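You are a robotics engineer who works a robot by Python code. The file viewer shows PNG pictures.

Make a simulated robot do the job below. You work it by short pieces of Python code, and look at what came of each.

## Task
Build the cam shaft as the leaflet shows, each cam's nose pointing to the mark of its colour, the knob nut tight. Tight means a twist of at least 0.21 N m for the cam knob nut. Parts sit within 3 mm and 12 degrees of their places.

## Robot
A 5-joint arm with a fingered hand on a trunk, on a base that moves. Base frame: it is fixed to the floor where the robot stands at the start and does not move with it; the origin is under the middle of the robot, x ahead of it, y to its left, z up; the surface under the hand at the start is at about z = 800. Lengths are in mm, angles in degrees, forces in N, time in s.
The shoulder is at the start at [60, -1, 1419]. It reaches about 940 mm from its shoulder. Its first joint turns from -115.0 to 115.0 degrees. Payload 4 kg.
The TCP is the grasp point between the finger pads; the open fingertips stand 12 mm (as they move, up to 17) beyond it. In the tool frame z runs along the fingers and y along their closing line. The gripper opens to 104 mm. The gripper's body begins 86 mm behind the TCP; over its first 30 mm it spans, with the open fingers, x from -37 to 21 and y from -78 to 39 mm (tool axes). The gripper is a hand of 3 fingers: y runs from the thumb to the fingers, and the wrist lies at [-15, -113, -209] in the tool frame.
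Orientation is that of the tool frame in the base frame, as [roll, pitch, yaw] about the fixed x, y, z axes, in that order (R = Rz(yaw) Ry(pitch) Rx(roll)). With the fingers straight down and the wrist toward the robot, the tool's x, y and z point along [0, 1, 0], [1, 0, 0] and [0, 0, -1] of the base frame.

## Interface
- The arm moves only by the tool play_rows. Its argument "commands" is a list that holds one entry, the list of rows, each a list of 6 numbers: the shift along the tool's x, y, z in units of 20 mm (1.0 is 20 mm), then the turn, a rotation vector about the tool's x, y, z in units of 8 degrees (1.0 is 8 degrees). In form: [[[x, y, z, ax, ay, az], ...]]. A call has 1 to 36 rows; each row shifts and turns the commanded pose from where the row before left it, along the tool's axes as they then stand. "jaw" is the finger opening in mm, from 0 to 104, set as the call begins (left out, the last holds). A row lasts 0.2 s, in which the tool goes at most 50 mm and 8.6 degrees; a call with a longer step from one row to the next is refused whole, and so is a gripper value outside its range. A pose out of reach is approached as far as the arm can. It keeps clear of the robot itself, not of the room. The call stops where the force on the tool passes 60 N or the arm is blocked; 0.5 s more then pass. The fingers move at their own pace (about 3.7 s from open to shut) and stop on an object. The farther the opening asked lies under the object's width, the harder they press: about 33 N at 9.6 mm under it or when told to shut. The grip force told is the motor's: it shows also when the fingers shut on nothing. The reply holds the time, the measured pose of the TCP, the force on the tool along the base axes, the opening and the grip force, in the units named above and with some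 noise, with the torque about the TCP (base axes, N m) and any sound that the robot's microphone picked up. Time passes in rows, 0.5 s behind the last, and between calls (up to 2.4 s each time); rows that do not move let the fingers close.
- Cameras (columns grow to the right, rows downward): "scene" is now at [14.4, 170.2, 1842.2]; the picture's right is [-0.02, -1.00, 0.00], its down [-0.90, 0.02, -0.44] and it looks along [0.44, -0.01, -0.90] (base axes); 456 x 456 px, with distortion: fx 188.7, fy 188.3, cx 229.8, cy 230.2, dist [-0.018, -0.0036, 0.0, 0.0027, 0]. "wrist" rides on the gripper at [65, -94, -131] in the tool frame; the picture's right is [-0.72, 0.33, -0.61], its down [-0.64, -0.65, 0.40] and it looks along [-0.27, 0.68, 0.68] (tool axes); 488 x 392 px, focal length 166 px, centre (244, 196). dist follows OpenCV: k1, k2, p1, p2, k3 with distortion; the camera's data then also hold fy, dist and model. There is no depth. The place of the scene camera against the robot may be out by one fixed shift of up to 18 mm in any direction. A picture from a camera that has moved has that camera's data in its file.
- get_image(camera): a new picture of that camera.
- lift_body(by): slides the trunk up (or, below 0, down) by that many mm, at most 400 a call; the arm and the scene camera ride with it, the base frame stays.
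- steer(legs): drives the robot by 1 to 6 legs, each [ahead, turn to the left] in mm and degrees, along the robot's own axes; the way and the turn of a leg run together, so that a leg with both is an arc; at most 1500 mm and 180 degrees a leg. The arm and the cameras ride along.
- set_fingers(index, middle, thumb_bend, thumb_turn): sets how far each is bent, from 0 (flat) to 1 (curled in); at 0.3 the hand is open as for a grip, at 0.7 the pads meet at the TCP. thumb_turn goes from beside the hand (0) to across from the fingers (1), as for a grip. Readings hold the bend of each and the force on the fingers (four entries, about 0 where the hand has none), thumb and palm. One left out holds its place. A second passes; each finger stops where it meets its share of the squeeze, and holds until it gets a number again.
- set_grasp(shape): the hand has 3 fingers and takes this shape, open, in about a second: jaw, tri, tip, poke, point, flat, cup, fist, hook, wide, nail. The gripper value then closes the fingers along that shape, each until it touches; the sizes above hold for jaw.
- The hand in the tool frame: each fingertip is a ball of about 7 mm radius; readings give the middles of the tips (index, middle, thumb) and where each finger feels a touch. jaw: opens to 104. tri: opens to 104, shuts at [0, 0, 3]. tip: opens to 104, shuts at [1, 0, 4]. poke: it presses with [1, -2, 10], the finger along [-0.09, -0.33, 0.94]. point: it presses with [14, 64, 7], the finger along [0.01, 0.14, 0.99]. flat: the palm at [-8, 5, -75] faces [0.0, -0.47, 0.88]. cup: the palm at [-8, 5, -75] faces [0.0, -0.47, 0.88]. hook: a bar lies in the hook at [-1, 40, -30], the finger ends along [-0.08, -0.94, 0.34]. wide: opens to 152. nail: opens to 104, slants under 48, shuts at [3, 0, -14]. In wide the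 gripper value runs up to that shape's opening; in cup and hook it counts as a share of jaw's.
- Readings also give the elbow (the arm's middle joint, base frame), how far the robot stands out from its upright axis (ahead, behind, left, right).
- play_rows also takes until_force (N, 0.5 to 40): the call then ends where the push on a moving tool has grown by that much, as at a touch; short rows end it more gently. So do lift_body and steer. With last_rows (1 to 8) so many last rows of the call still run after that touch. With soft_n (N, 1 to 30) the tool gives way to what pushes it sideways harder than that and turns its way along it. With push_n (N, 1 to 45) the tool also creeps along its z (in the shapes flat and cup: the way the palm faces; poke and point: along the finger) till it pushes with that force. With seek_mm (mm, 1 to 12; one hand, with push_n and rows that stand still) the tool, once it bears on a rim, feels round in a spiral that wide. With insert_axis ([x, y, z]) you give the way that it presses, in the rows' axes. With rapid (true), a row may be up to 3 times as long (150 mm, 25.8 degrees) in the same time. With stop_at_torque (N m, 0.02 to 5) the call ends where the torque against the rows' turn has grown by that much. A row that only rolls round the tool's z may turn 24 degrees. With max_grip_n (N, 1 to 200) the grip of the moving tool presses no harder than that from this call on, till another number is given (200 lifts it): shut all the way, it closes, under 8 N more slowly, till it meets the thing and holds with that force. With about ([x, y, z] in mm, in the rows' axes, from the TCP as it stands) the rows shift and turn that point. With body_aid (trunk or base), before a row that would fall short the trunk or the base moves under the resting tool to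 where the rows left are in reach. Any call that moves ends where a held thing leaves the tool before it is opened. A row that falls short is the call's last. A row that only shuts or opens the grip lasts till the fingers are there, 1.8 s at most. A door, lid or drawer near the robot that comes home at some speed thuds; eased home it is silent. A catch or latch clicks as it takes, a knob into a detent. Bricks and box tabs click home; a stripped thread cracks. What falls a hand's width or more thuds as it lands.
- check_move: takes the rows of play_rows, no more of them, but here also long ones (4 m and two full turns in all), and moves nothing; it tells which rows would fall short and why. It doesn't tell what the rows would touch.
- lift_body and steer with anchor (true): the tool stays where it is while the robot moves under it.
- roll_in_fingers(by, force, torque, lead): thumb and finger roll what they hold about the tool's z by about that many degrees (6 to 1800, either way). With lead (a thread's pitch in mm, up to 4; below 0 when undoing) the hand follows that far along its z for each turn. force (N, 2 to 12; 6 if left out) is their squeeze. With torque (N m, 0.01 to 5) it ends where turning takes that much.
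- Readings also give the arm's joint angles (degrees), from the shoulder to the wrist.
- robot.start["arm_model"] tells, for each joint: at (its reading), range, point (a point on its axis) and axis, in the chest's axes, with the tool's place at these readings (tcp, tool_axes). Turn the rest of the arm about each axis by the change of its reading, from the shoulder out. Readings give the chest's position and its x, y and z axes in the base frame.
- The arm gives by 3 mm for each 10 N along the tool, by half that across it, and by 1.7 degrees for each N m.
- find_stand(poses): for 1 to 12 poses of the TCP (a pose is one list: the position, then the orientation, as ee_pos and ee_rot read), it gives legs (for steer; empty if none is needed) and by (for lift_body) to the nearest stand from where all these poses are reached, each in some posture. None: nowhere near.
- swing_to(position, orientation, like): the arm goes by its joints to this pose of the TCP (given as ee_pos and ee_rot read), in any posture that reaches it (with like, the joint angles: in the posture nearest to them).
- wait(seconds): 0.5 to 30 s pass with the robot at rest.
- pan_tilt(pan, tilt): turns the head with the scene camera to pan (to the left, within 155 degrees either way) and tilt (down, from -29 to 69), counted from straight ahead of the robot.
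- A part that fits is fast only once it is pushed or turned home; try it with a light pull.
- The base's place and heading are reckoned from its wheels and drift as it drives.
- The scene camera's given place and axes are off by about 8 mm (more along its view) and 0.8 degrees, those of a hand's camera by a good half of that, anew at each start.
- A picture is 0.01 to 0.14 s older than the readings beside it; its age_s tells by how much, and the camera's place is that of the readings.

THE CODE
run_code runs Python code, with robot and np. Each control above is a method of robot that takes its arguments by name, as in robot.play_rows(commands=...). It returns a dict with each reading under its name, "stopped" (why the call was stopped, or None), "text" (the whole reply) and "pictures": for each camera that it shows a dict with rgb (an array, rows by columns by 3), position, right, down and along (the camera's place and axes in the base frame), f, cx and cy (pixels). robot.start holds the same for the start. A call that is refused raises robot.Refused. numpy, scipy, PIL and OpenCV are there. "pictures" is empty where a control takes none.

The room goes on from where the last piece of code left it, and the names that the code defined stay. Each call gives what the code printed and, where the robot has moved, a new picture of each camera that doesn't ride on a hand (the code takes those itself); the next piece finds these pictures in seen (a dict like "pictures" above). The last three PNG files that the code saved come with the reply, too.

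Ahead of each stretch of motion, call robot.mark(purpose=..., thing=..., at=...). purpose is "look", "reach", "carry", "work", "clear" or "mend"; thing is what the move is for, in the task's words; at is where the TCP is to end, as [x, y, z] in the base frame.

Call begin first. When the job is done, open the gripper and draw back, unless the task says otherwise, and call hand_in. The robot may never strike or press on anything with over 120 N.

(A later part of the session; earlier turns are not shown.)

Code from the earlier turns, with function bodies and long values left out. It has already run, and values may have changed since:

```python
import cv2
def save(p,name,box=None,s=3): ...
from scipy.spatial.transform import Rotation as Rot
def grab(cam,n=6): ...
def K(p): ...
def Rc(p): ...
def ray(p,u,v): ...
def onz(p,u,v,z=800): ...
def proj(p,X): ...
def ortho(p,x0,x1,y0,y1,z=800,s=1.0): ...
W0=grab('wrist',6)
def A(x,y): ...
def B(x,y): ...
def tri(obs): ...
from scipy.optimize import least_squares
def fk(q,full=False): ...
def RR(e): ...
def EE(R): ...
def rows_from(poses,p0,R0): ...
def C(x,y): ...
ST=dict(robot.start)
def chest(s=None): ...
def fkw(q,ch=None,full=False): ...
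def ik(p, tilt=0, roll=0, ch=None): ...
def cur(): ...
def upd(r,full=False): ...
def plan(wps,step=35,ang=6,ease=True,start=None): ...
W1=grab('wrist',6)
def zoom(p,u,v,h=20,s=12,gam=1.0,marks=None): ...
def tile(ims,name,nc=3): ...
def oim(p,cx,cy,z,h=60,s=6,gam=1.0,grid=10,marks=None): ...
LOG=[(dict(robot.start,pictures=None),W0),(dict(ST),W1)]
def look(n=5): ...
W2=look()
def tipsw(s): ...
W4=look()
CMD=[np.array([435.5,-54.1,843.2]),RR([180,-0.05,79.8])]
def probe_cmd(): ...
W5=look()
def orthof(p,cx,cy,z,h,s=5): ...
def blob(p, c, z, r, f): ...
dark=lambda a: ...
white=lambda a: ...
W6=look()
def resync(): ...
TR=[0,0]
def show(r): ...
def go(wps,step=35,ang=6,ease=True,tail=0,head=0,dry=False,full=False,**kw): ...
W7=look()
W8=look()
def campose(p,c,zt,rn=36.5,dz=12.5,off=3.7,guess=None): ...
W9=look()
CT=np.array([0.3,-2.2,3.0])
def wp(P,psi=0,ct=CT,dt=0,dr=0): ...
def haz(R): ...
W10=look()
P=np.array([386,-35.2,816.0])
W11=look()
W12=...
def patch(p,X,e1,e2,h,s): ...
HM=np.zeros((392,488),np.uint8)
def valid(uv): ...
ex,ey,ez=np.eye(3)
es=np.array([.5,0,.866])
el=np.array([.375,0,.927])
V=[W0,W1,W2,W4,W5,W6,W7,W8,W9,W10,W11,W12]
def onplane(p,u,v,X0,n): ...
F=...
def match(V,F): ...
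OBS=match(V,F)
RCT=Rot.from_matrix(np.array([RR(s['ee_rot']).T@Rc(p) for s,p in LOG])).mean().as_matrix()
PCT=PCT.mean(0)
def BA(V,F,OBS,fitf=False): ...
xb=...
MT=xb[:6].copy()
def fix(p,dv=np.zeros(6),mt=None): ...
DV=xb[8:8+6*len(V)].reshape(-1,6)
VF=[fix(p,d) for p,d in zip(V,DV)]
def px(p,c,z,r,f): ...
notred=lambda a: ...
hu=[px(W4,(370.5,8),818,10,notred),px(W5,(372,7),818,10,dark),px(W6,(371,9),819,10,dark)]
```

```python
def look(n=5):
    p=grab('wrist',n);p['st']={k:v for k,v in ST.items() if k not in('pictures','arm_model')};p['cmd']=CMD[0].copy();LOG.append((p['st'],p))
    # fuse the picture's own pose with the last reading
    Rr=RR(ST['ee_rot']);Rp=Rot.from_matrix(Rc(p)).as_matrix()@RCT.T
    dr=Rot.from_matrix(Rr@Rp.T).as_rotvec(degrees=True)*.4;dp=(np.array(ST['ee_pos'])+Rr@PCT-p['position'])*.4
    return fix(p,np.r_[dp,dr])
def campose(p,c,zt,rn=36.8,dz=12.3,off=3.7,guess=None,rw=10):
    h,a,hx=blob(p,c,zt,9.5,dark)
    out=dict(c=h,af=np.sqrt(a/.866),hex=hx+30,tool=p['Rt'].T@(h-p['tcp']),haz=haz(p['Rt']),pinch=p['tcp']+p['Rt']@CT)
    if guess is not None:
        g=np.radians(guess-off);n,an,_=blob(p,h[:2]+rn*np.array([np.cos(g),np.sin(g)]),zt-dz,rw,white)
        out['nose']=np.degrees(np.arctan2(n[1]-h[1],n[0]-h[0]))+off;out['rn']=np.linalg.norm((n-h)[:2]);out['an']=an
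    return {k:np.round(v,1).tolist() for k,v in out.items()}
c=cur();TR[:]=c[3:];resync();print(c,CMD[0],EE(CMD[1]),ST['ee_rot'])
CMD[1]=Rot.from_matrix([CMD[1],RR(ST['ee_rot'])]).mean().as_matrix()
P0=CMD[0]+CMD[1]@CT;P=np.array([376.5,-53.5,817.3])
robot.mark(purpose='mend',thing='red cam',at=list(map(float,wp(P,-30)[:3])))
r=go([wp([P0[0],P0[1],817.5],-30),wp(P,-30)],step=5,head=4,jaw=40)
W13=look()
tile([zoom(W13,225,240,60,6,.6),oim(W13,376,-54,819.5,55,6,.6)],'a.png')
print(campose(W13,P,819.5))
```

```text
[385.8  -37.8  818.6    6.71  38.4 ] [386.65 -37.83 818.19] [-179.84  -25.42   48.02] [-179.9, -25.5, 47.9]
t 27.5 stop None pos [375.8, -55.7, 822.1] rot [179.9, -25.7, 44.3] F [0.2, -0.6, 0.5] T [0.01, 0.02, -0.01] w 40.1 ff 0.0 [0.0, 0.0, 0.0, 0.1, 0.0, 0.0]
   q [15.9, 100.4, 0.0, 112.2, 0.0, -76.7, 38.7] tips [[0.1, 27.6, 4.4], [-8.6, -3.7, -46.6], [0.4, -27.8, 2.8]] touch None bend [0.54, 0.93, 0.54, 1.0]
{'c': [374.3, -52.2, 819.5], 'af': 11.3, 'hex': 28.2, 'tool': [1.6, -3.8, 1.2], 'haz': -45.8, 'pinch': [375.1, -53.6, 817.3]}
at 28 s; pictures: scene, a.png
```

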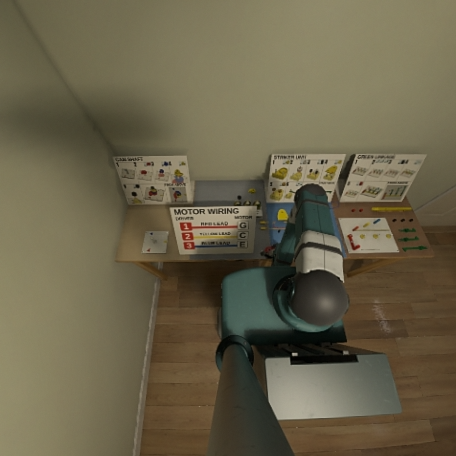

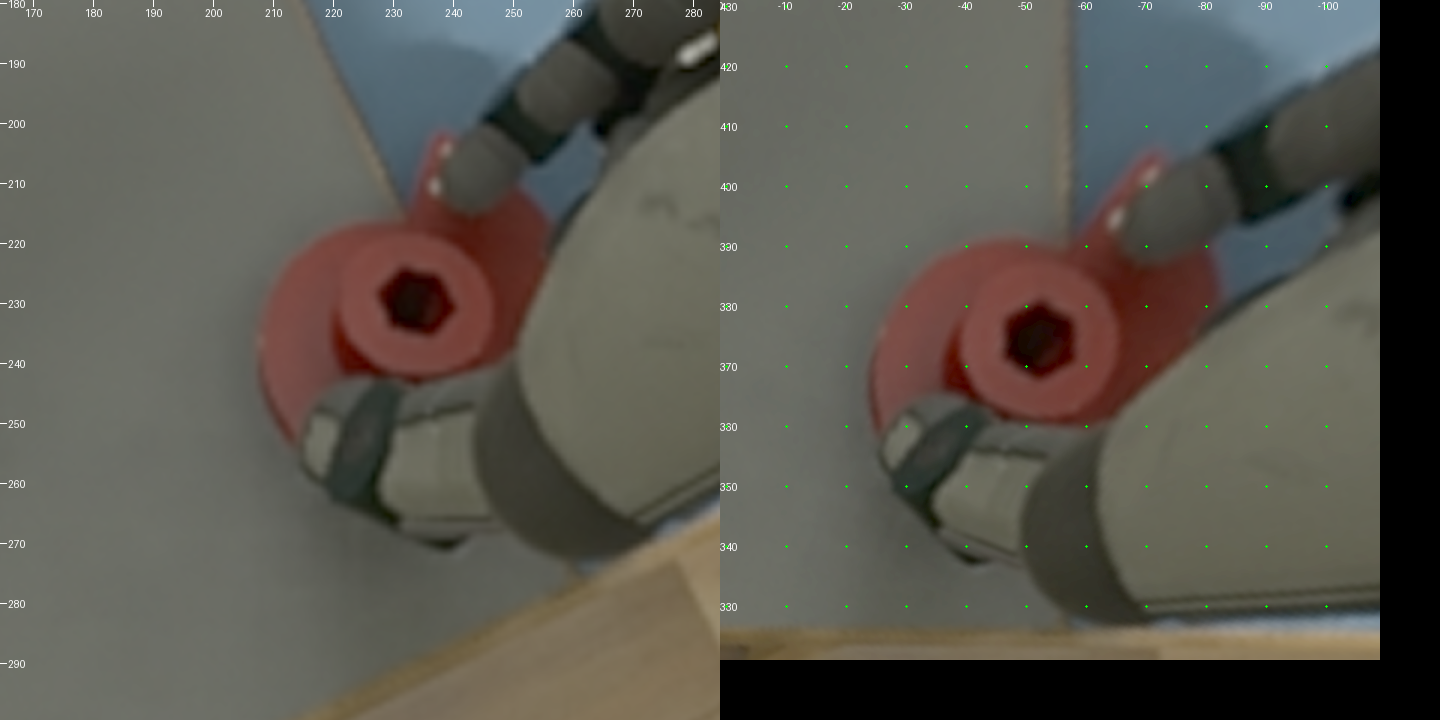

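```python
def held(): return ST['finger forces'][0]>2.5 and ST['finger forces'][4]>2.5 and 20<ST['grip_width']<30
P=np.array([376.0,-52.8,815.0])
robot.mark(purpose='work',thing='red cam',at=list(map(float,wp(P,33)[:3])))
r=go([wp(P,-30)],ease=False,tail=5,jaw=0,max_grip_n=8)
W14=look();print(campose(W14,P,819.5))
ims=[oim(W14,376,-54,819.5,55,4,.6)]
if held():
    r=go([wp(P,a) for a in (-22,-11,0,11,22,28,33)],ang=7)
    W15=look();print(campose(W15,P,819.5))
    ims+=[oim(W15,376,-54,819.5,55,4,.6),zoom(W15,230,230,44,5,.6)]
tile(ims,'a.png')
```

```text
t 29.2 stop None pos [374.6, -54.9, 819.1] rot [-180.0, -25.7, 44.4] F [-0.7, 0.4, -0.2] T [-0.03, 0.01, -0.03] w 20.7 ff 3.4 [2.9, 0.0, 0.1, 0.1, 3.9, 0.0]
   q [15.7, 100.7, 0.0, 111.8, 0.0, -76.6, 38.8] tips [[0.4, 15.7, 4.2], [-8.6, -4.4, -52.3], [0.0, -20.1, 3.3]] touch [[-0.9, 11.1, 4.3], None, [-0.4, -16.3, 4.9]] bend [0.63, 0.96, 0.6, 1.0]
   >> mean force: [-0.02, -0.28, 0.85]
{'c': [374.4, -52.9, 819.5], 'af': 11.5, 'hex': 25.1, 'tool': [0.8, -1.7, -0.0], 'haz': -45.6, 'pinch': [374.7, -51.9, 816.5]}
t 32.9 stop None pos [376.2, -50.5, 817.6] rot [179.7, 29.3, 116.3] F [0.3, 0.7, 2.6] T [0.0, 0.01, 0.0] w 21.9 ff 8.2 [5.6, 0.1, 0.1, 0.1, 6.0, 0.0]
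   q [6.5, 99.0, 0.0, 112.5, 0.0, -77.5, -42.9] tips [[-0.1, 14.7, 4.2], [-8.9, -3.9, -56.1], [0.0, -20.1, 3.3]] touch [[1.7, 12.5, 6.0], None, [0.8, -15.5, 5.2]] bend [0.63, 0.99, 0.6, 1.0]
{'c': [372.9, -51.0, 819.5], 'af': 10.8, 'hex': 23.7, 'tool': [-0.0, -3.9, -1.6], 'haz': 26.5, 'pinch': [375.3, -52.0, 815.3]}
at 33 s; pictures: scene, a.png
```

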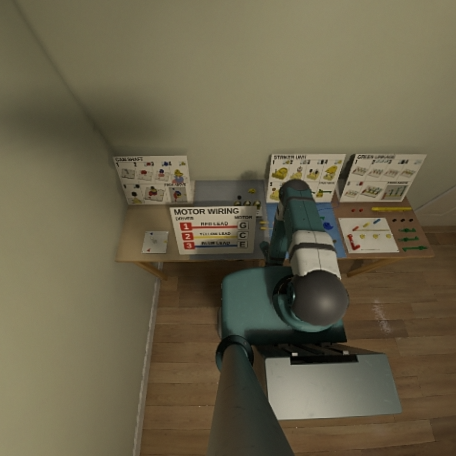

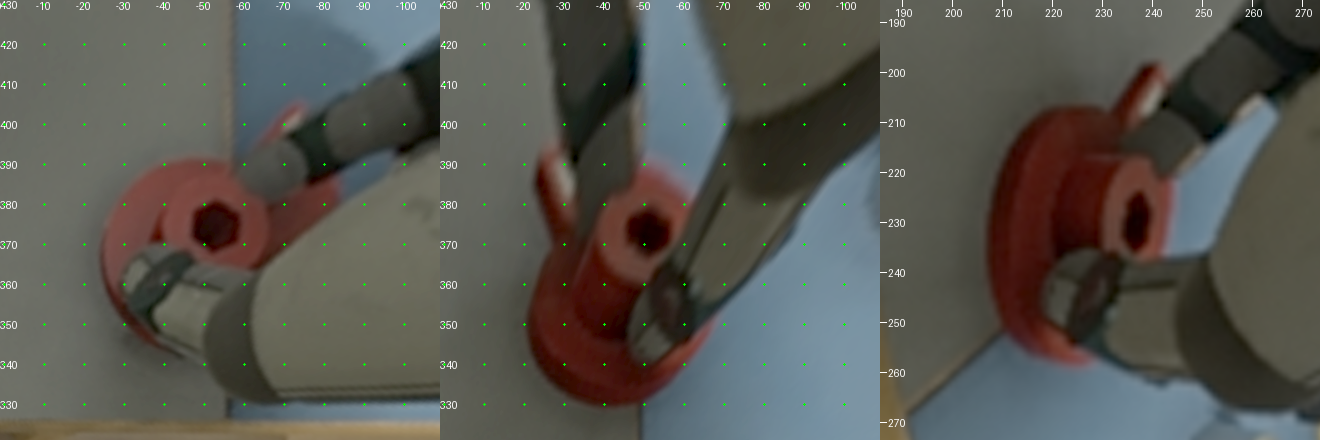

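```python
tile([oim(W14,385,-54,807,55,6,.6),oim(W15,385,-54,807,55,6,.6)],'a.png')
for bx in (40,60,80,100,120):
    ch=(np.array([bx-.3,-1.8,1300]),np.eye(3))
    print(bx,[(np.round(haz(o[1]),1),o[0][[1,3,5]],round(o[2],1)) for o in [ik(p,0,0,ch) for p in ([444,619,830],[812,15,818],[762,105,818],[534,-438,818])]])
```

```text
40 [(np.float64(59.8), array([85.67, 54.71,  2.64]), 0.0), (np.float64(0.1), array([88.28, 51.3 ,  3.43]), 0.0), (np.float64(7.9), array([81.88, 66.89, -5.75]), 0.0), (np.float64(-46.5), array([ 76.27,  82.51, -15.77]), 0.0)]
60 [(np.float64(61.2), array([84.07, 58.49,  0.46]), 0.0), (np.float64(0.1), array([84.86, 59.42, -1.27]), 0.0), (np.float64(8.1), array([79.61, 72.91, -9.5 ]), 0.0), (np.float64(-47.9), array([ 75.19,  85.93, -18.11]), 0.0)]
80 [(np.float64(62.6), array([82.69, 61.83, -1.5 ]), 0.0), (np.float64(0.2), array([82.08, 66.36, -5.43]), 0.0), (np.float64(8.4), array([ 77.66,  78.39, -13.04]), 0.0), (np.float64(-49.4), array([ 74.24,  89.11, -20.34]), 0.0)]
100 [(np.float64(64.1), array([81.49, 64.8 , -3.27]), 0.0), (np.float64(0.2), array([79.75, 72.51, -9.25]), 0.0), (np.float64(8.7), array([ 75.98,  83.45, -16.41]), 0.0), (np.float64(-50.9), array([ 73.4 ,  92.09, -22.48]), 0.0)]
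120 [(np.float64(65.7), array([80.43, 67.46, -4.88]), 0.0), (np.float64(0.2), array([ 77.76,  78.09, -12.84]), 0.0), (np.float64(8.9), array([ 74.52,  88.17, -19.67]), 0.0), (np.float64(-52.4), array([ 72.68,  94.86, -24.52]), 0.0)]
at 33 s; pictures: a.png
```

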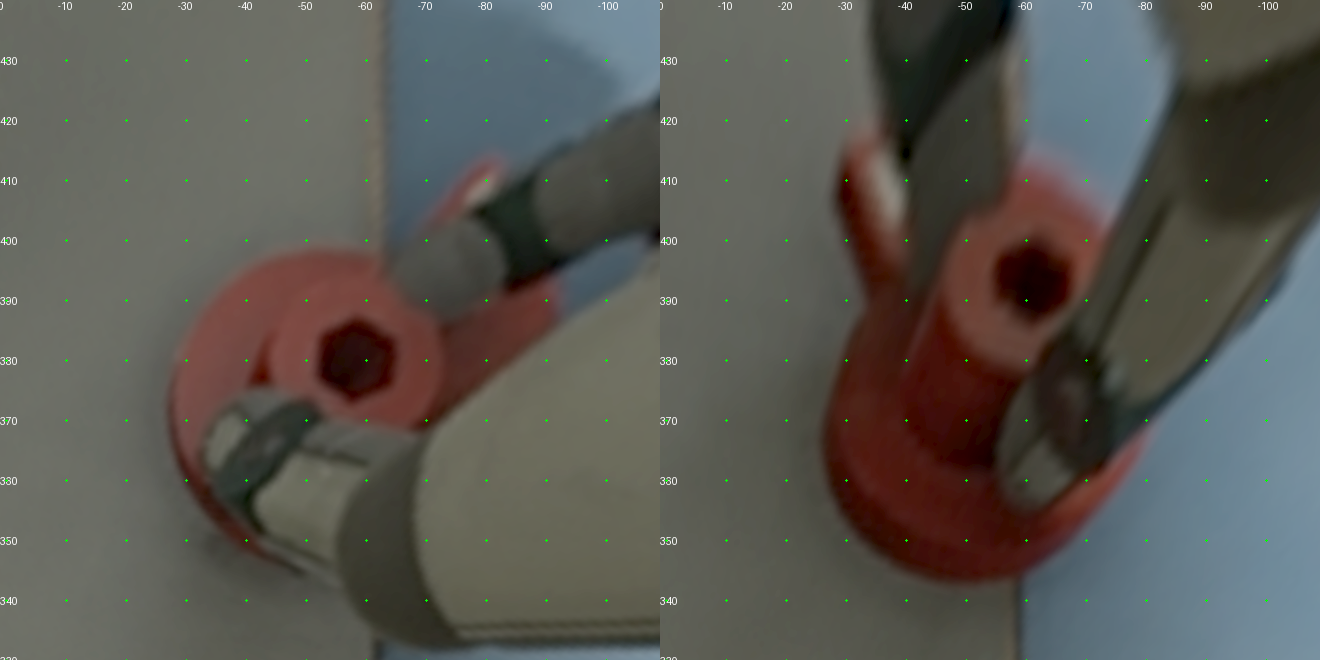

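```python
P=np.array([375.0,-52.0,817.0])
robot.mark(purpose='reach',thing='red cam',at=list(map(float,wp(P,-38)[:3])))
r=go([wp(P,a) for a in (30,22,11,0,-11,-22,-31,-38)],ang=8,head=2,jaw=40)
W16=look();c=campose(W16,P,819.5,guess=25);print(c)
tile([oim(W16,380,-50,807,55,6,.6),zoom(W16,230,230,55,6,.6)],'a.png')
```

```text
t 37.4 stop None pos [375.4, -54.6, 818.8] rot [179.9, -36.2, 35.8] F [0.0, 0.0, 0.5] T [0.02, 0.01, 0.02] w 41.4 ff 0.1 [0.0, 0.1, 0.1, 0.1, 0.0, 0.0]
   q [16.1, 105.6, 0.0, 109.3, 0.0, -84.8, 50.6] tips [[-0.2, 27.2, 4.0], [-7.9, -3.5, -48.2], [0.5, -27.9, 3.4]] touch None bend [0.54, 0.93, 0.53, 1.0]
{'c': [376.5, -53.1, 819.5], 'af': 11.5, 'hex': 27.8, 'tool': [1.6, 0.3, 1.3], 'haz': -54.3, 'pinch': [375.0, -51.1, 817.3], 'nose': 26.4, 'rn': 37.2, 'an': 56.3}
at 37 s; pictures: scene, a.png
```

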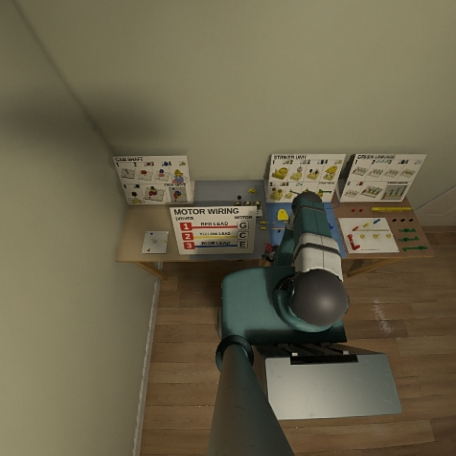

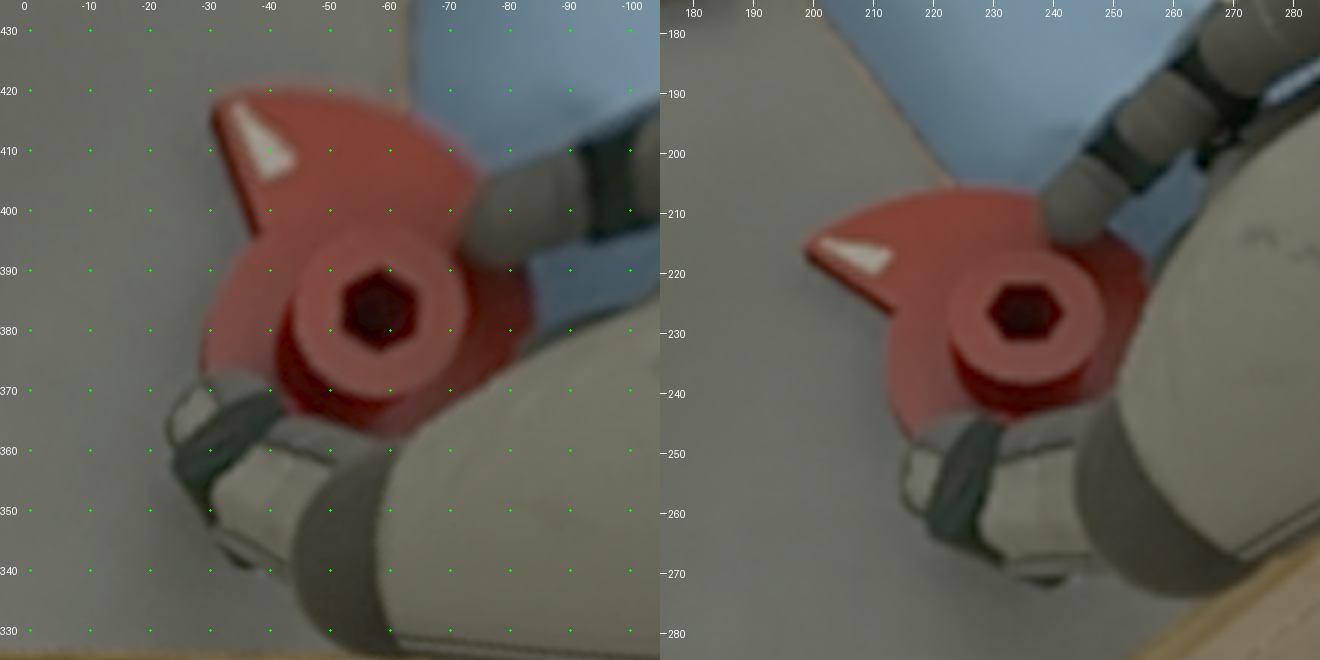

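```python
P=np.array([376.0,-53.6,815.3])
robot.mark(purpose='work',thing='red cam',at=list(map(float,wp(P,0)[:3])))
r=go([wp(P,-38)],ease=False,tail=5,jaw=0,max_grip_n=8)
W17=look();print(campose(W17,P,819.5,guess=26))
ims=[oim(W17,380,-50,807,55,6,.6)]
if held():
    r=go([wp(P-[0,0,d],a) for a,d in ((-31,.2),(-22,.5),(-11,.8),(0,1))],ang=7)
    W18=look();print(campose(W18,P,819.5,guess=63))
    ims+=[oim(W18,380,-50,807,55,6,.6)]
tile(ims,'a.png')
```

```text
t 39.1 stop None pos [374.6, -55.4, 818.9] rot [-179.9, -36.0, 35.6] F [-1.5, -0.3, 1.2] T [0.02, 0.01, -0.01] w 22.5 ff 7.2 [5.5, 0.1, 0.0, 0.0, 7.3, 0.1]
   q [16.4, 105.8, 0.0, 109.0, 0.0, -84.5, 50.3] tips [[0.2, 16.0, 4.2], [-7.3, -3.3, -53.5], [1.7, -19.8, 2.5]] touch [[-0.9, 11.4, 2.9], None, [-0.1, -17.2, 5.5]] bend [0.63, 0.97, 0.61, 1.0]
   >> mean force: [-0.12, -0.17, 2.74]
{'c': [375.3, -52.5, 819.5], 'af': 11.5, 'hex': 21.6, 'tool': [2.6, -2.2, 0.4], 'haz': -54.3, 'pinch': [375.0, -52.7, 816.0], 'nose': 20.7, 'rn': 37.2, 'an': 56.3}
t 41.6 stop None pos [378.0, -53.2, 817.6] rot [180.0, 0.0, 77.9] F [-0.3, -0.3, 0.1] T [0.01, -0.04, -0.01] w 23.7 ff 3.5 [3.4, 0.0, 0.0, 0.1, 2.6, 0.1]
   q [12.0, 93.7, 0.0, 113.3, 0.0, -64.0, 0.0] tips [[0.7, 15.2, 3.5], [-9.1, -3.2, -55.2], [1.0, -19.8, 1.4]] touch [[0.9, 11.6, 5.5], None, [1.0, -13.6, 2.0]] bend [0.63, 0.98, 0.59, 1.0]
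{'c': [375.2, -51.9, 819.5], 'af': 11.1, 'hex': 49.9, 'tool': [0.9, -2.7, -1.6], 'haz': -12.0, 'pinch': [375.6, -52.6, 814.9], 'nose': 78.4, 'rn': 48.0, 'an': 143.1}
at 42 s; pictures: scene, a.png
```

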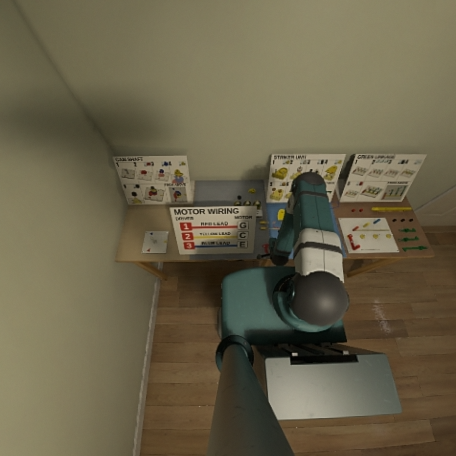

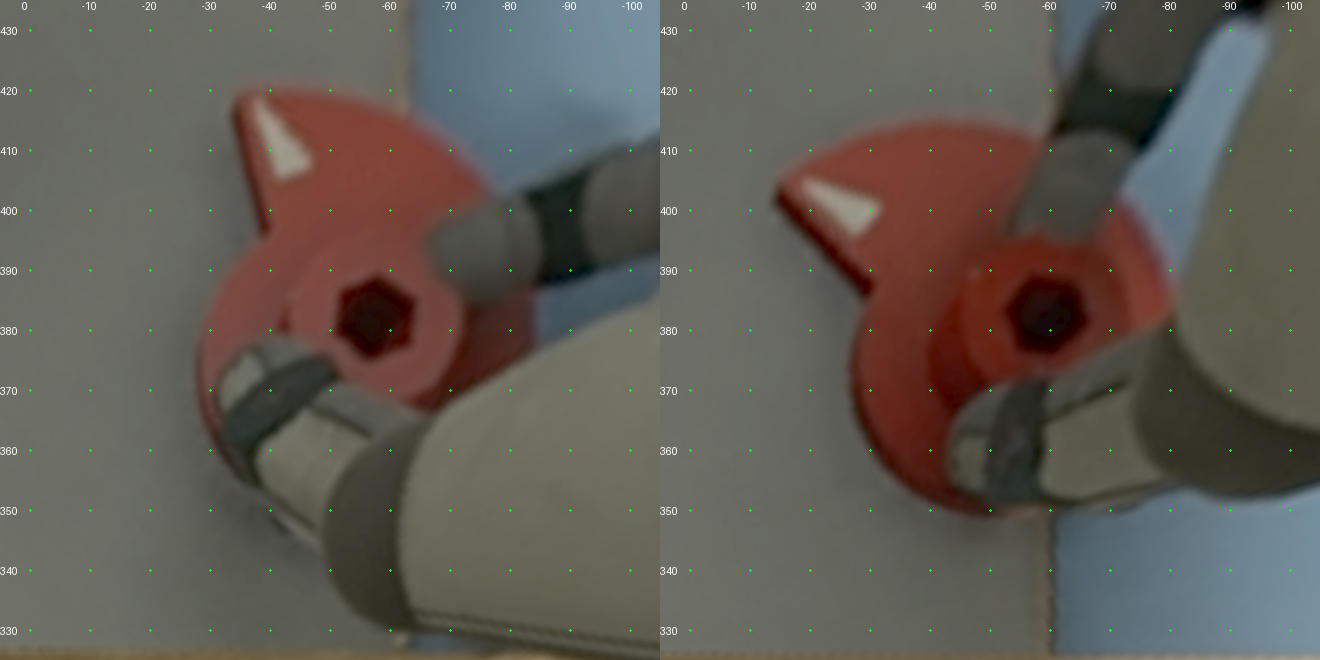

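```python
print(campose(W18,P,819.5,guess=50))
robot.mark(purpose='work',thing='red cam',at=list(map(float,wp(P,24)[:3])))
r=go([wp(P-[0,0,d],a) for a,d in ((8,1),(16,.8),(24,.5))],ang=7)
W19=look();print(campose(W19,P,819.5,guess=75))
oim(W19,380,-45,807,55,6,.6).save('a.png')
```

```text
{'c': [375.2, -51.9, 819.5], 'af': 11.1, 'hex': 49.9, 'tool': [0.9, -2.7, -1.6], 'haz': -12.0, 'pinch': [375.6, -52.6, 814.9], 'nose': 49.8, 'rn': 36.7, 'an': 57.0}
t 43.3 stop None pos [378.1, -51.4, 819.3] rot [-179.8, 19.5, 105.9] F [0.4, 0.9, 3.2] T [-0.03, 0.07, -0.04] w 20.4 ff 7.9 [7.9, 0.0, 0.0, 0.1, 10.8, 0.0]
   q [8.1, 95.5, 0.0, 113.4, 0.0, -70.0, -30.5] tips [[0.7, 15.2, 3.5], [-9.6, -3.3, -59.5], [0.6, -19.3, 3.1]] touch [[0.1, 10.6, 3.3], None, [2.1, -15.5, 5.8]] bend [0.63, 1.0, 0.62, 1.0]
{'c': [375.4, -51.2, 819.5], 'af': 9.8, 'hex': 13.3, 'tool': [0.4, -2.6, -1.0], 'haz': 15.9, 'pinch': [376.2, -52.6, 815.7], 'nose': 74.4, 'rn': 36.5, 'an': 61.6}
at 43 s; pictures: scene, a.png
```

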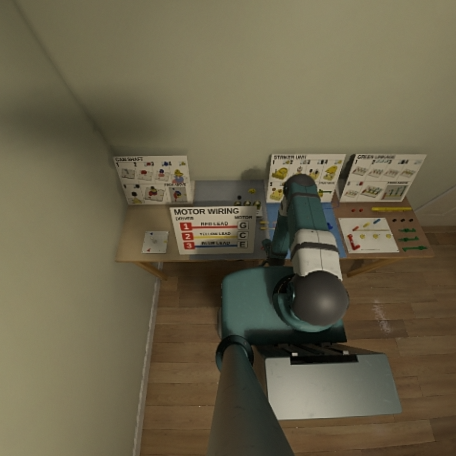

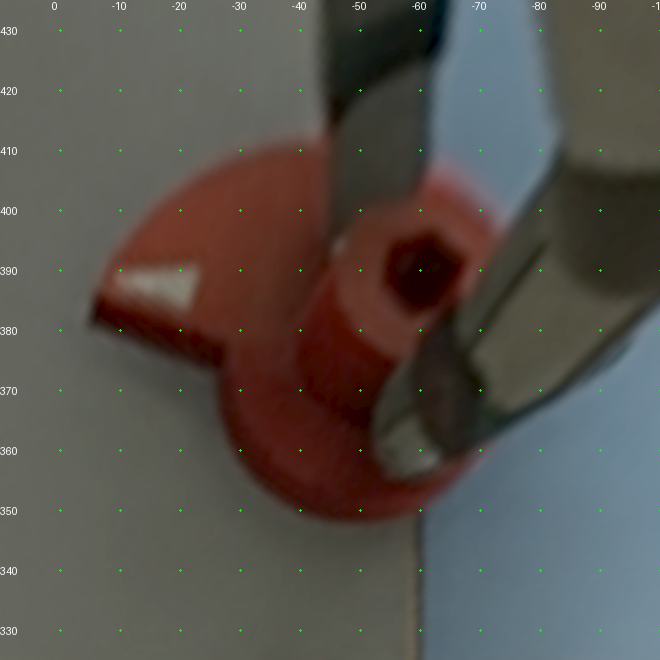

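```python
P=np.array([375.8,-52.2,816.0])
robot.mark(purpose='reach',thing='red cam',at=list(map(float,wp(P,0)[:3])))
r=go([wp(P,a) for a in (20,11,0)],ang=8,head=2,jaw=38)
W20=look();c=campose(W20,P,819.5,guess=74);print(c)
tile([oim(W20,380,-45,807,55,6,.6)],'a.png')
```

```text
t 46.1 stop None pos [377.9, -53.3, 820.7] rot [-180.0, 0.0, 78.2] F [-1.0, -0.7, 0.6] T [-0.01, 0.0, -0.01] w 40.0 ff 0.1 [0.0, 0.0, 0.0, 0.0, 0.0, 0.1]
   q [11.9, 93.4, 0.0, 113.6, 0.0, -64.0, -0.1] tips [[0.6, 26.9, 4.2], [-9.5, -3.4, -47.7], [0.5, -26.8, 2.6]] touch None bend [0.55, 0.93, 0.55, 1.0]
{'c': [377.0, -53.4, 819.5], 'af': 11.4, 'hex': 15.8, 'tool': [-0.2, -1.4, 1.0], 'haz': -11.8, 'pinch': [376.4, -52.8, 817.5], 'nose': 75.5, 'rn': 36.9, 'an': 54.8}
at 46 s; pictures: scene, a.png
```

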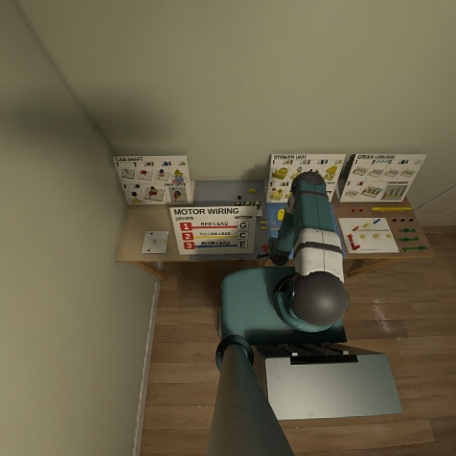

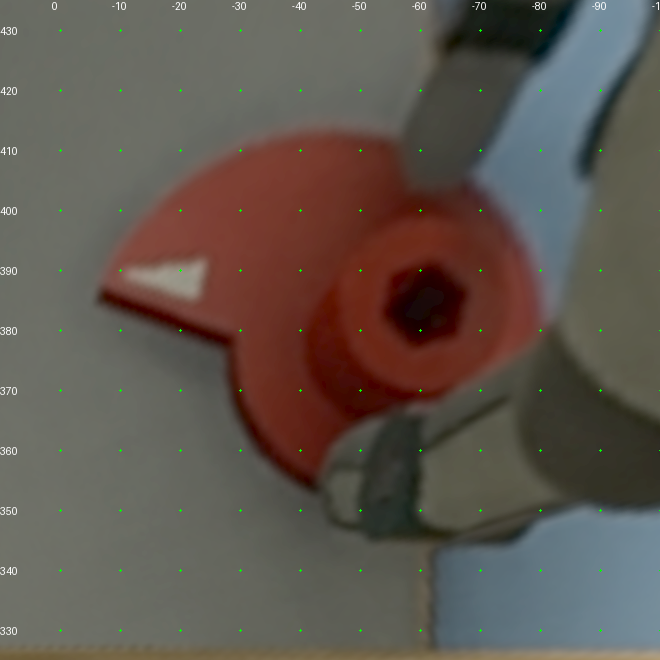

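```python
P=np.array([376.2,-52.8,813.5])
r=go([wp(P,0)],ease=False,tail=5,jaw=0,max_grip_n=13)
W21=look();print(campose(W21,P,819.5,guess=75))
ims=[oim(W21,380,-45,807,55,6,.6)]
def inhand(p,dzt,guess=None,**k):
    X=p['tcp']+p['Rt']@np.array([.3,-2.2,dzt]);c=campose(p,X,X[2],guess=None if guess is None else guess+haz(p['Rt']),**k)
    if guess is not None: c['rel']=round(c['nose']-c['haz'],1)
    return c
DZT=W21['tcp'][2]-819.5;print(DZT)
if held():
    robot.mark(purpose='carry',thing='red cam',at=[444,619,920])
    r=go([[379,-54,850],[430,-66,1020],[520,-55,1140]],step=40)
    W22=look();print(inhand(W22,DZT,87))
    ims.append(oim(W22,*W22['tcp'][:2],W22['tcp'][2]-DZT-12.3,55,6,.6))
    save(W22,'b.png',None,2.5)
tile(ims,'a.png')
```

```text
t 47.8 stop None pos [379.4, -52.6, 817.9] rot [179.7, 0.0, 78.3] F [0.7, -0.3, 5.5] T [0.0, -0.12, -0.01] w 20.2 ff 12.6 [8.1, 0.1, 0.0, 0.0, 4.3, 0.0]
   q [11.9, 93.7, 0.0, 113.3, 0.0, -64.2, -0.1] tips [[-0.2, 11.6, 4.0], [-9.5, -3.4, -47.7], [-0.1, -25.7, 3.0]] touch [[2.3, 12.2, 9.7], None, [-0.9, -20.1, 3.2]] bend [0.64, 0.93, 0.57, 1.0]
   >> mean force: [0.62, -0.13, 5.87]
{'c': [372.1, -51.3, 819.5], 'af': 11.4, 'hex': 19.6, 'tool': [0.3, -7.6, -1.1], 'haz': -11.7, 'pinch': [377.4, -52.4, 815.5], 'nose': 76.7, 'rn': 36.5, 'an': 52.3}
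-1.0233056437140249
t 48.7 stop stopped in row 3: the held thing left the tool; the commanded pose is now the measured one pos [382.5, -52.3, 862.3] rot [180.0, 0.0, 78.4] F [0.2, 0.1, 0.4] T [0.0, 0.0, -0.02] w 3.7 ff 0.0 [0.0, 0.0, 0.0, 0.1, 0.0, 0.0]
   q [11.7, 86.3, 0.0, 120.8, 0.0, -64.1, -0.1] tips [[1.3, 5.7, 4.6], [-9.5, -3.4, -47.7], [0.3, -13.3, 3.4]] touch None bend [0.69, 0.93, 0.66, 1.0]
   >> stopped in row 3: the held thing left the tool; the commanded pose is now the measured one
{'c': [375.4, -50.7, 863.0], 'af': 11.9, 'hex': 11.0, 'tool': [0.9, -7.4, -1.0], 'haz': -11.6, 'pinch': [380.3, -52.4, 859.0], 'nose': 88.8, 'rn': 26.4, 'an': 153.7, 'rel': 100.4}
at 49 s; pictures: scene, b.png, a.png
```

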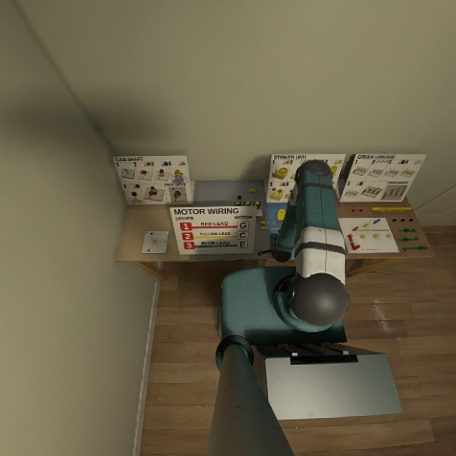

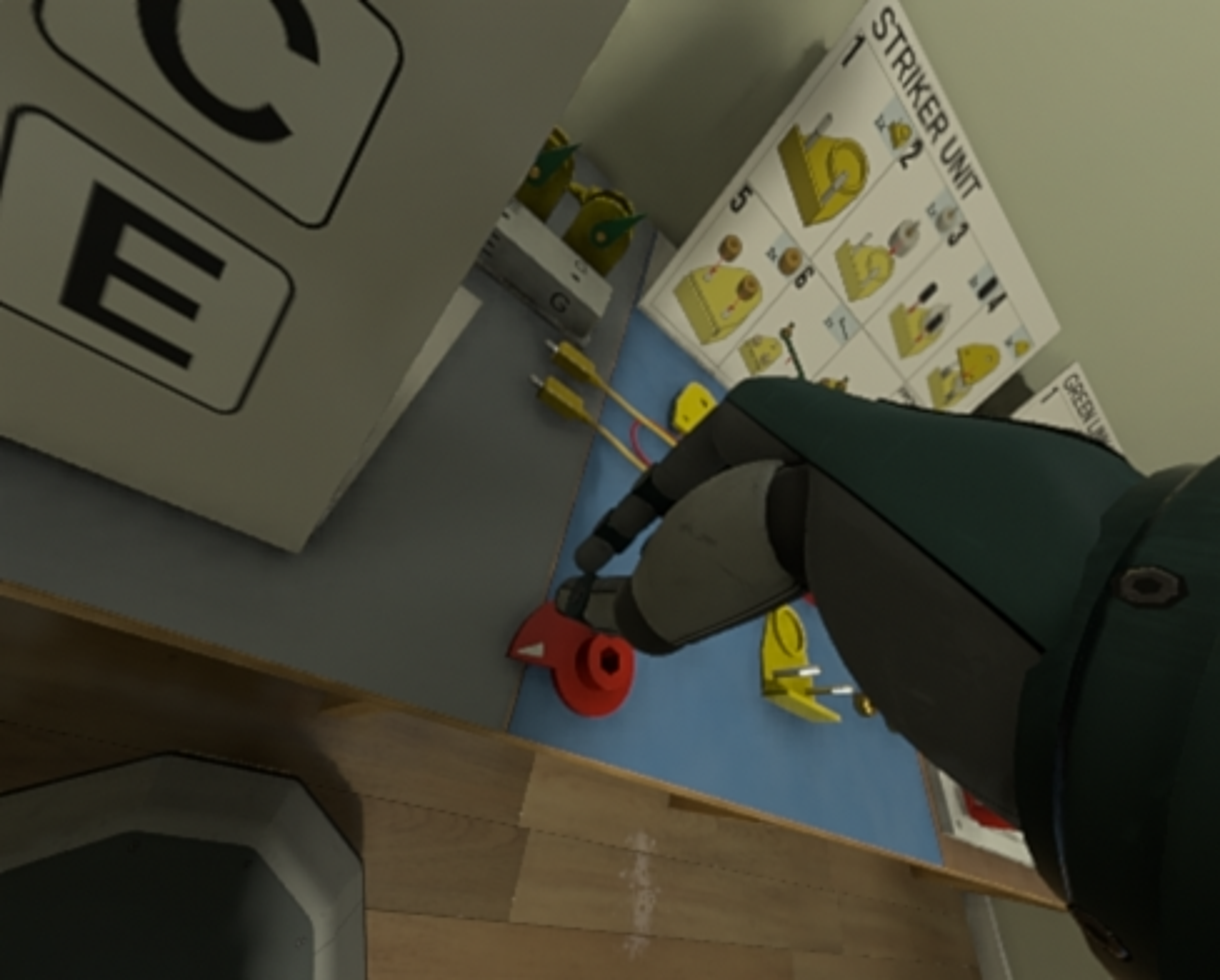

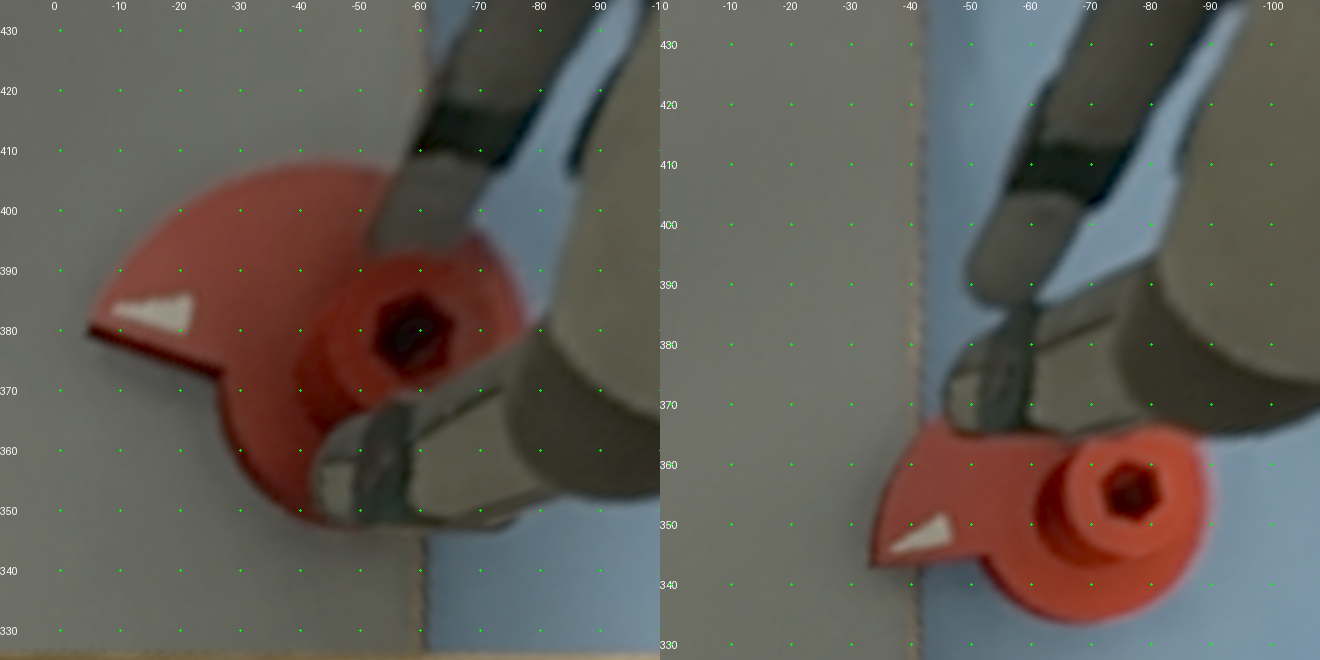

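```python
X=onz(W22,*C(607,662),819.5)
c=campose(W22,X,819.5,guess=101);print(c)
P=np.array([c['c'][0],c['c'][1],816.3])
print(haz(ik(wp(P)[:3])[1]))
robot.mark(purpose='mend',thing='red cam',at=list(map(float,wp(P,20)[:3])))
r=go([wp(P+[0,0,22],14),wp(P+[0,0,8],20),wp(P,20)],step=12,jaw=42,max_grip_n=6)
W23=look();c=campose(W23,P,819.5,guess=101);print(c)
tile([oim(W23,*P[:2],807,55,6,.6)],'a.png')
```

```text
{'c': [366.4, -99.1, 819.5], 'af': 11.1, 'hex': 43.0, 'tool': [-48.2, -6.4, 42.5], 'haz': -11.6, 'pinch': [380.3, -52.4, 859.0], 'nose': 102.0, 'rn': 35.9, 'an': 53.0}
-20.336232102981832
t 51.1 stop None pos [368.3, -100.2, 820.5] rot [-179.9, 16.0, 93.0] F [0.1, 0.1, -0.2] T [-0.01, -0.03, 0.0] w 42.9 ff 0.1 [0.1, 0.1, 0.0, 0.0, 0.0, 0.0]
   q [17.3, 94.4, 0.0, 113.6, 0.0, -67.7, -25.6] tips [[-0.7, 27.9, 3.7], [-9.5, -3.4, -47.7], [0.3, -28.7, 3.0]] touch None bend [0.54, 0.93, 0.54, 1.0]
{'c': [368.0, -96.9, 819.5], 'af': 12.9, 'hex': 15.2, 'tool': [2.2, -0.6, -0.4], 'haz': 2.9, 'pinch': [366.5, -99.8, 816.7], 'nose': 103.7, 'rn': 34.5, 'an': 53.1}
at 51 s; pictures: scene, a.png
```

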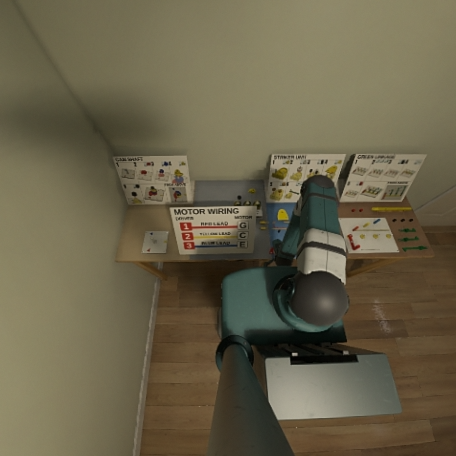

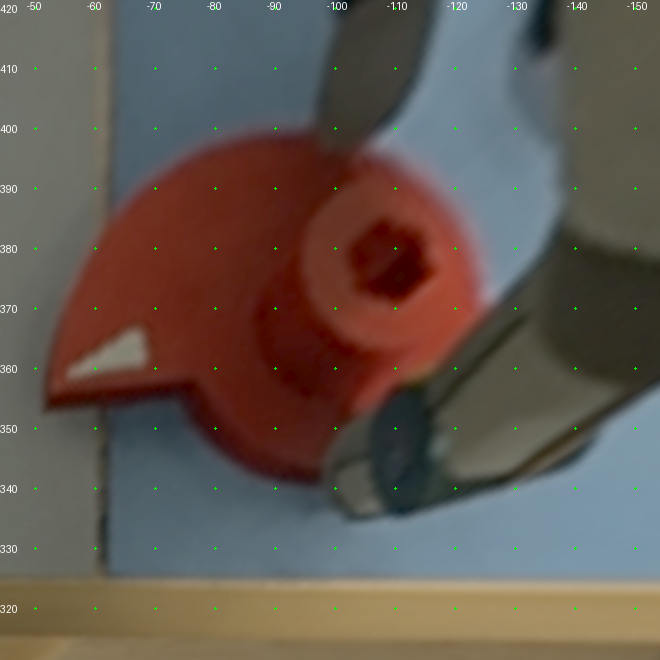

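```python
dark=lambda a:-np.log(np.clip(a[...,1]+a[...,2],0,None)+6)
c=campose(W23,P,819.5,guess=101);print(c);print(campose(W22,P,819.5,guess=101))
d=np.array(c['c'][:2])-c['pinch'][:2];print(d)
assert np.linalg.norm(d)<3
P=np.array([P[0]+d[0],P[1]+d[1],815.0])
robot.mark(purpose='mend',thing='red cam',at=list(map(float,wp(P,-16)[:3])))
r=go([wp(P,20)],ease=False,tail=8,jaw=0,max_grip_n=6)
W24=look();print(campose(W24,P,819.5,guess=102))
ims=[oim(W24,*P[:2],807,55,6,.6)]
def held(): return ST['finger forces'][0]>1.5 and ST['finger forces'][4]>1.5 and 19<ST['grip_width']<30
if held():
    r=go([wp(P+[k*2,0,0],a) for k,a in enumerate((12,2,-8,-14))],ang=7)
    W25=look();print(campose(W25,P+[6,0,0],819.5,guess=70))
    ims+=[oim(W25,*P[:2],807,55,6,.6)]
tile(ims,'a.png')
```

```text
{'c': [367.0, -98.4, 819.5], 'af': 11.2, 'hex': 43.0, 'tool': [0.9, -1.7, -0.1], 'haz': 2.9, 'pinch': [366.5, -99.8, 816.7], 'nose': 101.8, 'rn': 35.8, 'an': 52.8}
{'c': [366.6, -99.2, 819.5], 'af': 11.0, 'hex': 42.7, 'tool': [-48.3, -6.2, 42.5], 'haz': -11.6, 'pinch': [380.3, -52.4, 859.0], 'nose': 102.2, 'rn': 36.1, 'an': 52.8}
[0.5 1.4]
t 53.3 stop None pos [369.1, -98.7, 819.6] rot [-180.0, 15.9, 93.0] F [0.3, -0.1, 1.7] T [0.0, 0.02, -0.03] w 24.1 ff 6.2 [6.4, 0.0, 0.0, 0.1, 6.4, 0.0]
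   q [17.2, 94.6, 0.0, 113.3, 0.0, -67.6, -25.4] tips [[1.5, 18.0, 3.7], [-7.9, -2.6, -55.6], [-0.3, -17.5, 3.1]] touch [[1.4, 14.8, 5.1], None, [0.3, -15.0, 5.1]] bend [0.61, 0.99, 0.62, 1.0]
   >> mean force: [-0.25, -0.02, 1.78]
{'c': [368.6, -99.5, 819.5], 'af': 11.5, 'hex': 33.2, 'tool': [-0.9, -1.0, 0.4], 'haz': 2.9, 'pinch': [367.4, -99.1, 816.6], 'nose': 103.2, 'rn': 36.0, 'an': 53.5}
t 55.4 stop None pos [372.8, -99.6, 818.2] rot [-179.8, -10.7, 54.4] F [-1.1, -0.5, 0.2] T [-0.01, -0.02, -0.03] w 23.7 ff 3.1 [2.2, 0.0, 0.0, 0.0, 2.2, 0.1]
   q [21.7, 94.9, 0.0, 112.5, 0.0, -65.5, 17.5] tips [[-0.1, 18.9, 4.1], [-8.5, -4.5, -54.4], [0.2, -17.7, 2.2]] touch [[0.6, 14.7, 5.7], None, [0.0, -11.6, 1.9]] bend [0.61, 0.98, 0.61, 1.0]
{'c': [373.5, -99.5, 819.5], 'af': 11.8, 'hex': 19.2, 'tool': [0.3, 0.2, -0.9], 'haz': -35.6, 'pinch': [372.0, -97.5, 815.6], 'nose': 75.3, 'rn': 36.7, 'an': 50.6}
at 55 s; pictures: scene, a.png
```

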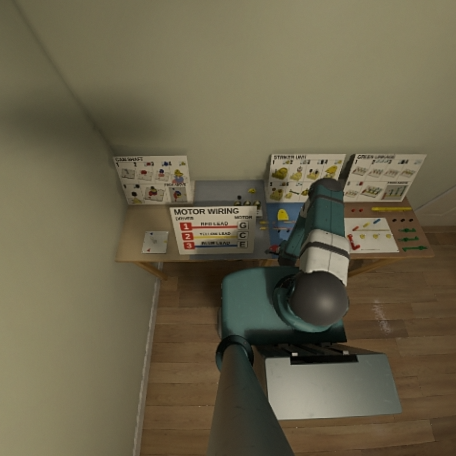

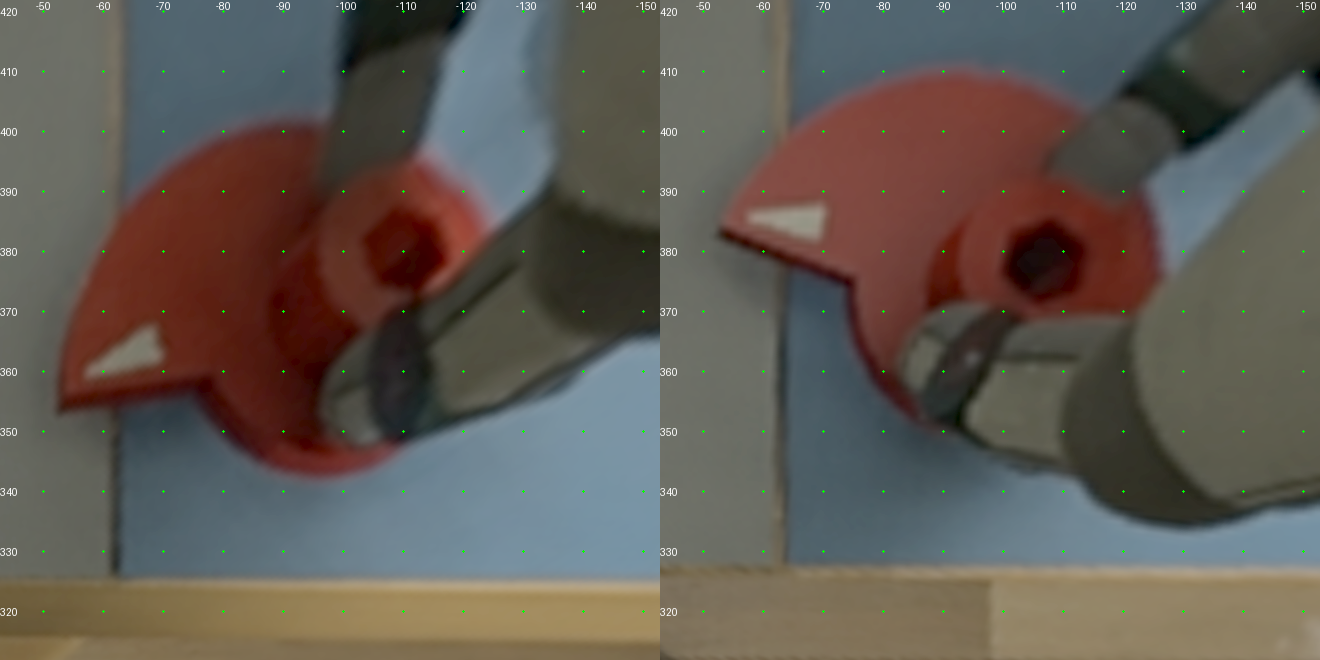

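```python
P=P+[6,0,0]
r=go([wp(P,a) for a in (-20,-25)],ang=7)
W26=look();c=campose(W26,P,819.5,guess=68);print(c)
if abs(c['nose']-67.5)<3:
    robot.mark(purpose='reach',thing='red cam',at=list(map(float,wp(P,0)[:3])))
    r=go([wp(P+[0,0,6],-20),wp(P+[0,0,16],-10),wp(P+[0,0,20],0)],ang=8,head=2,jaw=60)
    upd(robot.set_grasp(shape='tri'))
    W27=look();c=campose(W27,P,819.5,guess=68);print(c)
    tile([oim(W26,*P[:2],807,55,6,.6),oim(W27,*P[:2],807,55,6,.6)],'a.png')
```

```text
t 56.7 stop None pos [372.6, -100.1, 818.3] rot [179.9, -20.6, 42.2] F [-0.3, 0.6, 1.7] T [-0.02, -0.01, 0.02] w 23.7 ff 3.2 [3.3, 0.0, 0.1, 0.0, 2.8, 0.1]
   q [23.0, 98.1, 0.0, 111.8, 0.0, -71.5, 31.8] tips [[0.4, 18.1, 3.8], [-8.5, -4.5, -54.4], [1.2, -18.1, 2.6]] touch [[-1.9, 15.4, 7.9], None, [-0.9, -12.4, 3.7]] bend [0.61, 0.98, 0.61, 1.0]
{'c': [373.3, -99.3, 819.5], 'af': 11.6, 'hex': 8.1, 'tool': [0.8, 0.2, -0.6], 'haz': -47.8, 'pinch': [372.4, -97.0, 815.9], 'nose': 65.1, 'rn': 37.1, 'an': 53.4}
t 59.8 stop None pos [375.4, -100.2, 836.3] rot [179.9, -0.1, 70.0] F [0.2, 0.0, 0.7] T [-0.04, -0.02, 0.0] w 60.4 ff 0.1 [0.0, 0.0, 0.0, 0.1, 0.1, 0.0]
   q [20.0, 90.2, 0.0, 116.1, 0.0, -63.4, 0.1] tips [[0.0, 37.2, 4.2], [-8.2, -4.8, -46.9], [-0.2, -37.8, 2.6]] touch None bend [0.47, 0.93, 0.46, 1.0]
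t 60.7 stop None pos [375.4, -99.9, 836.3] rot [179.9, -0.1, 70.0] F [0.0, 0.2, 0.4] T [-0.02, 0.0, 0.01] w 95.4 ff 0.0 [0.0, 0.1, 0.0, 0.1, 0.0, 0.0]
   q [19.9, 90.2, 0.0, 116.1, 0.0, -63.4, 0.1] tips [[7.5, 58.3, 3.4], [-8.8, 53.6, 3.3], [0.8, -59.0, 1.7]] touch None bend [0.31, 0.34, 0.34, 0.98]
{'c': [371.1, -93.2, 819.5], 'af': 11.8, 'hex': 8.9, 'tool': [4.6, -6.2, 18.0], 'haz': -20.0, 'pinch': [373.4, -98.7, 834.5], 'nose': 74.9, 'rn': 48.9, 'an': 135.8}
at 61 s; pictures: scene, a.png
```

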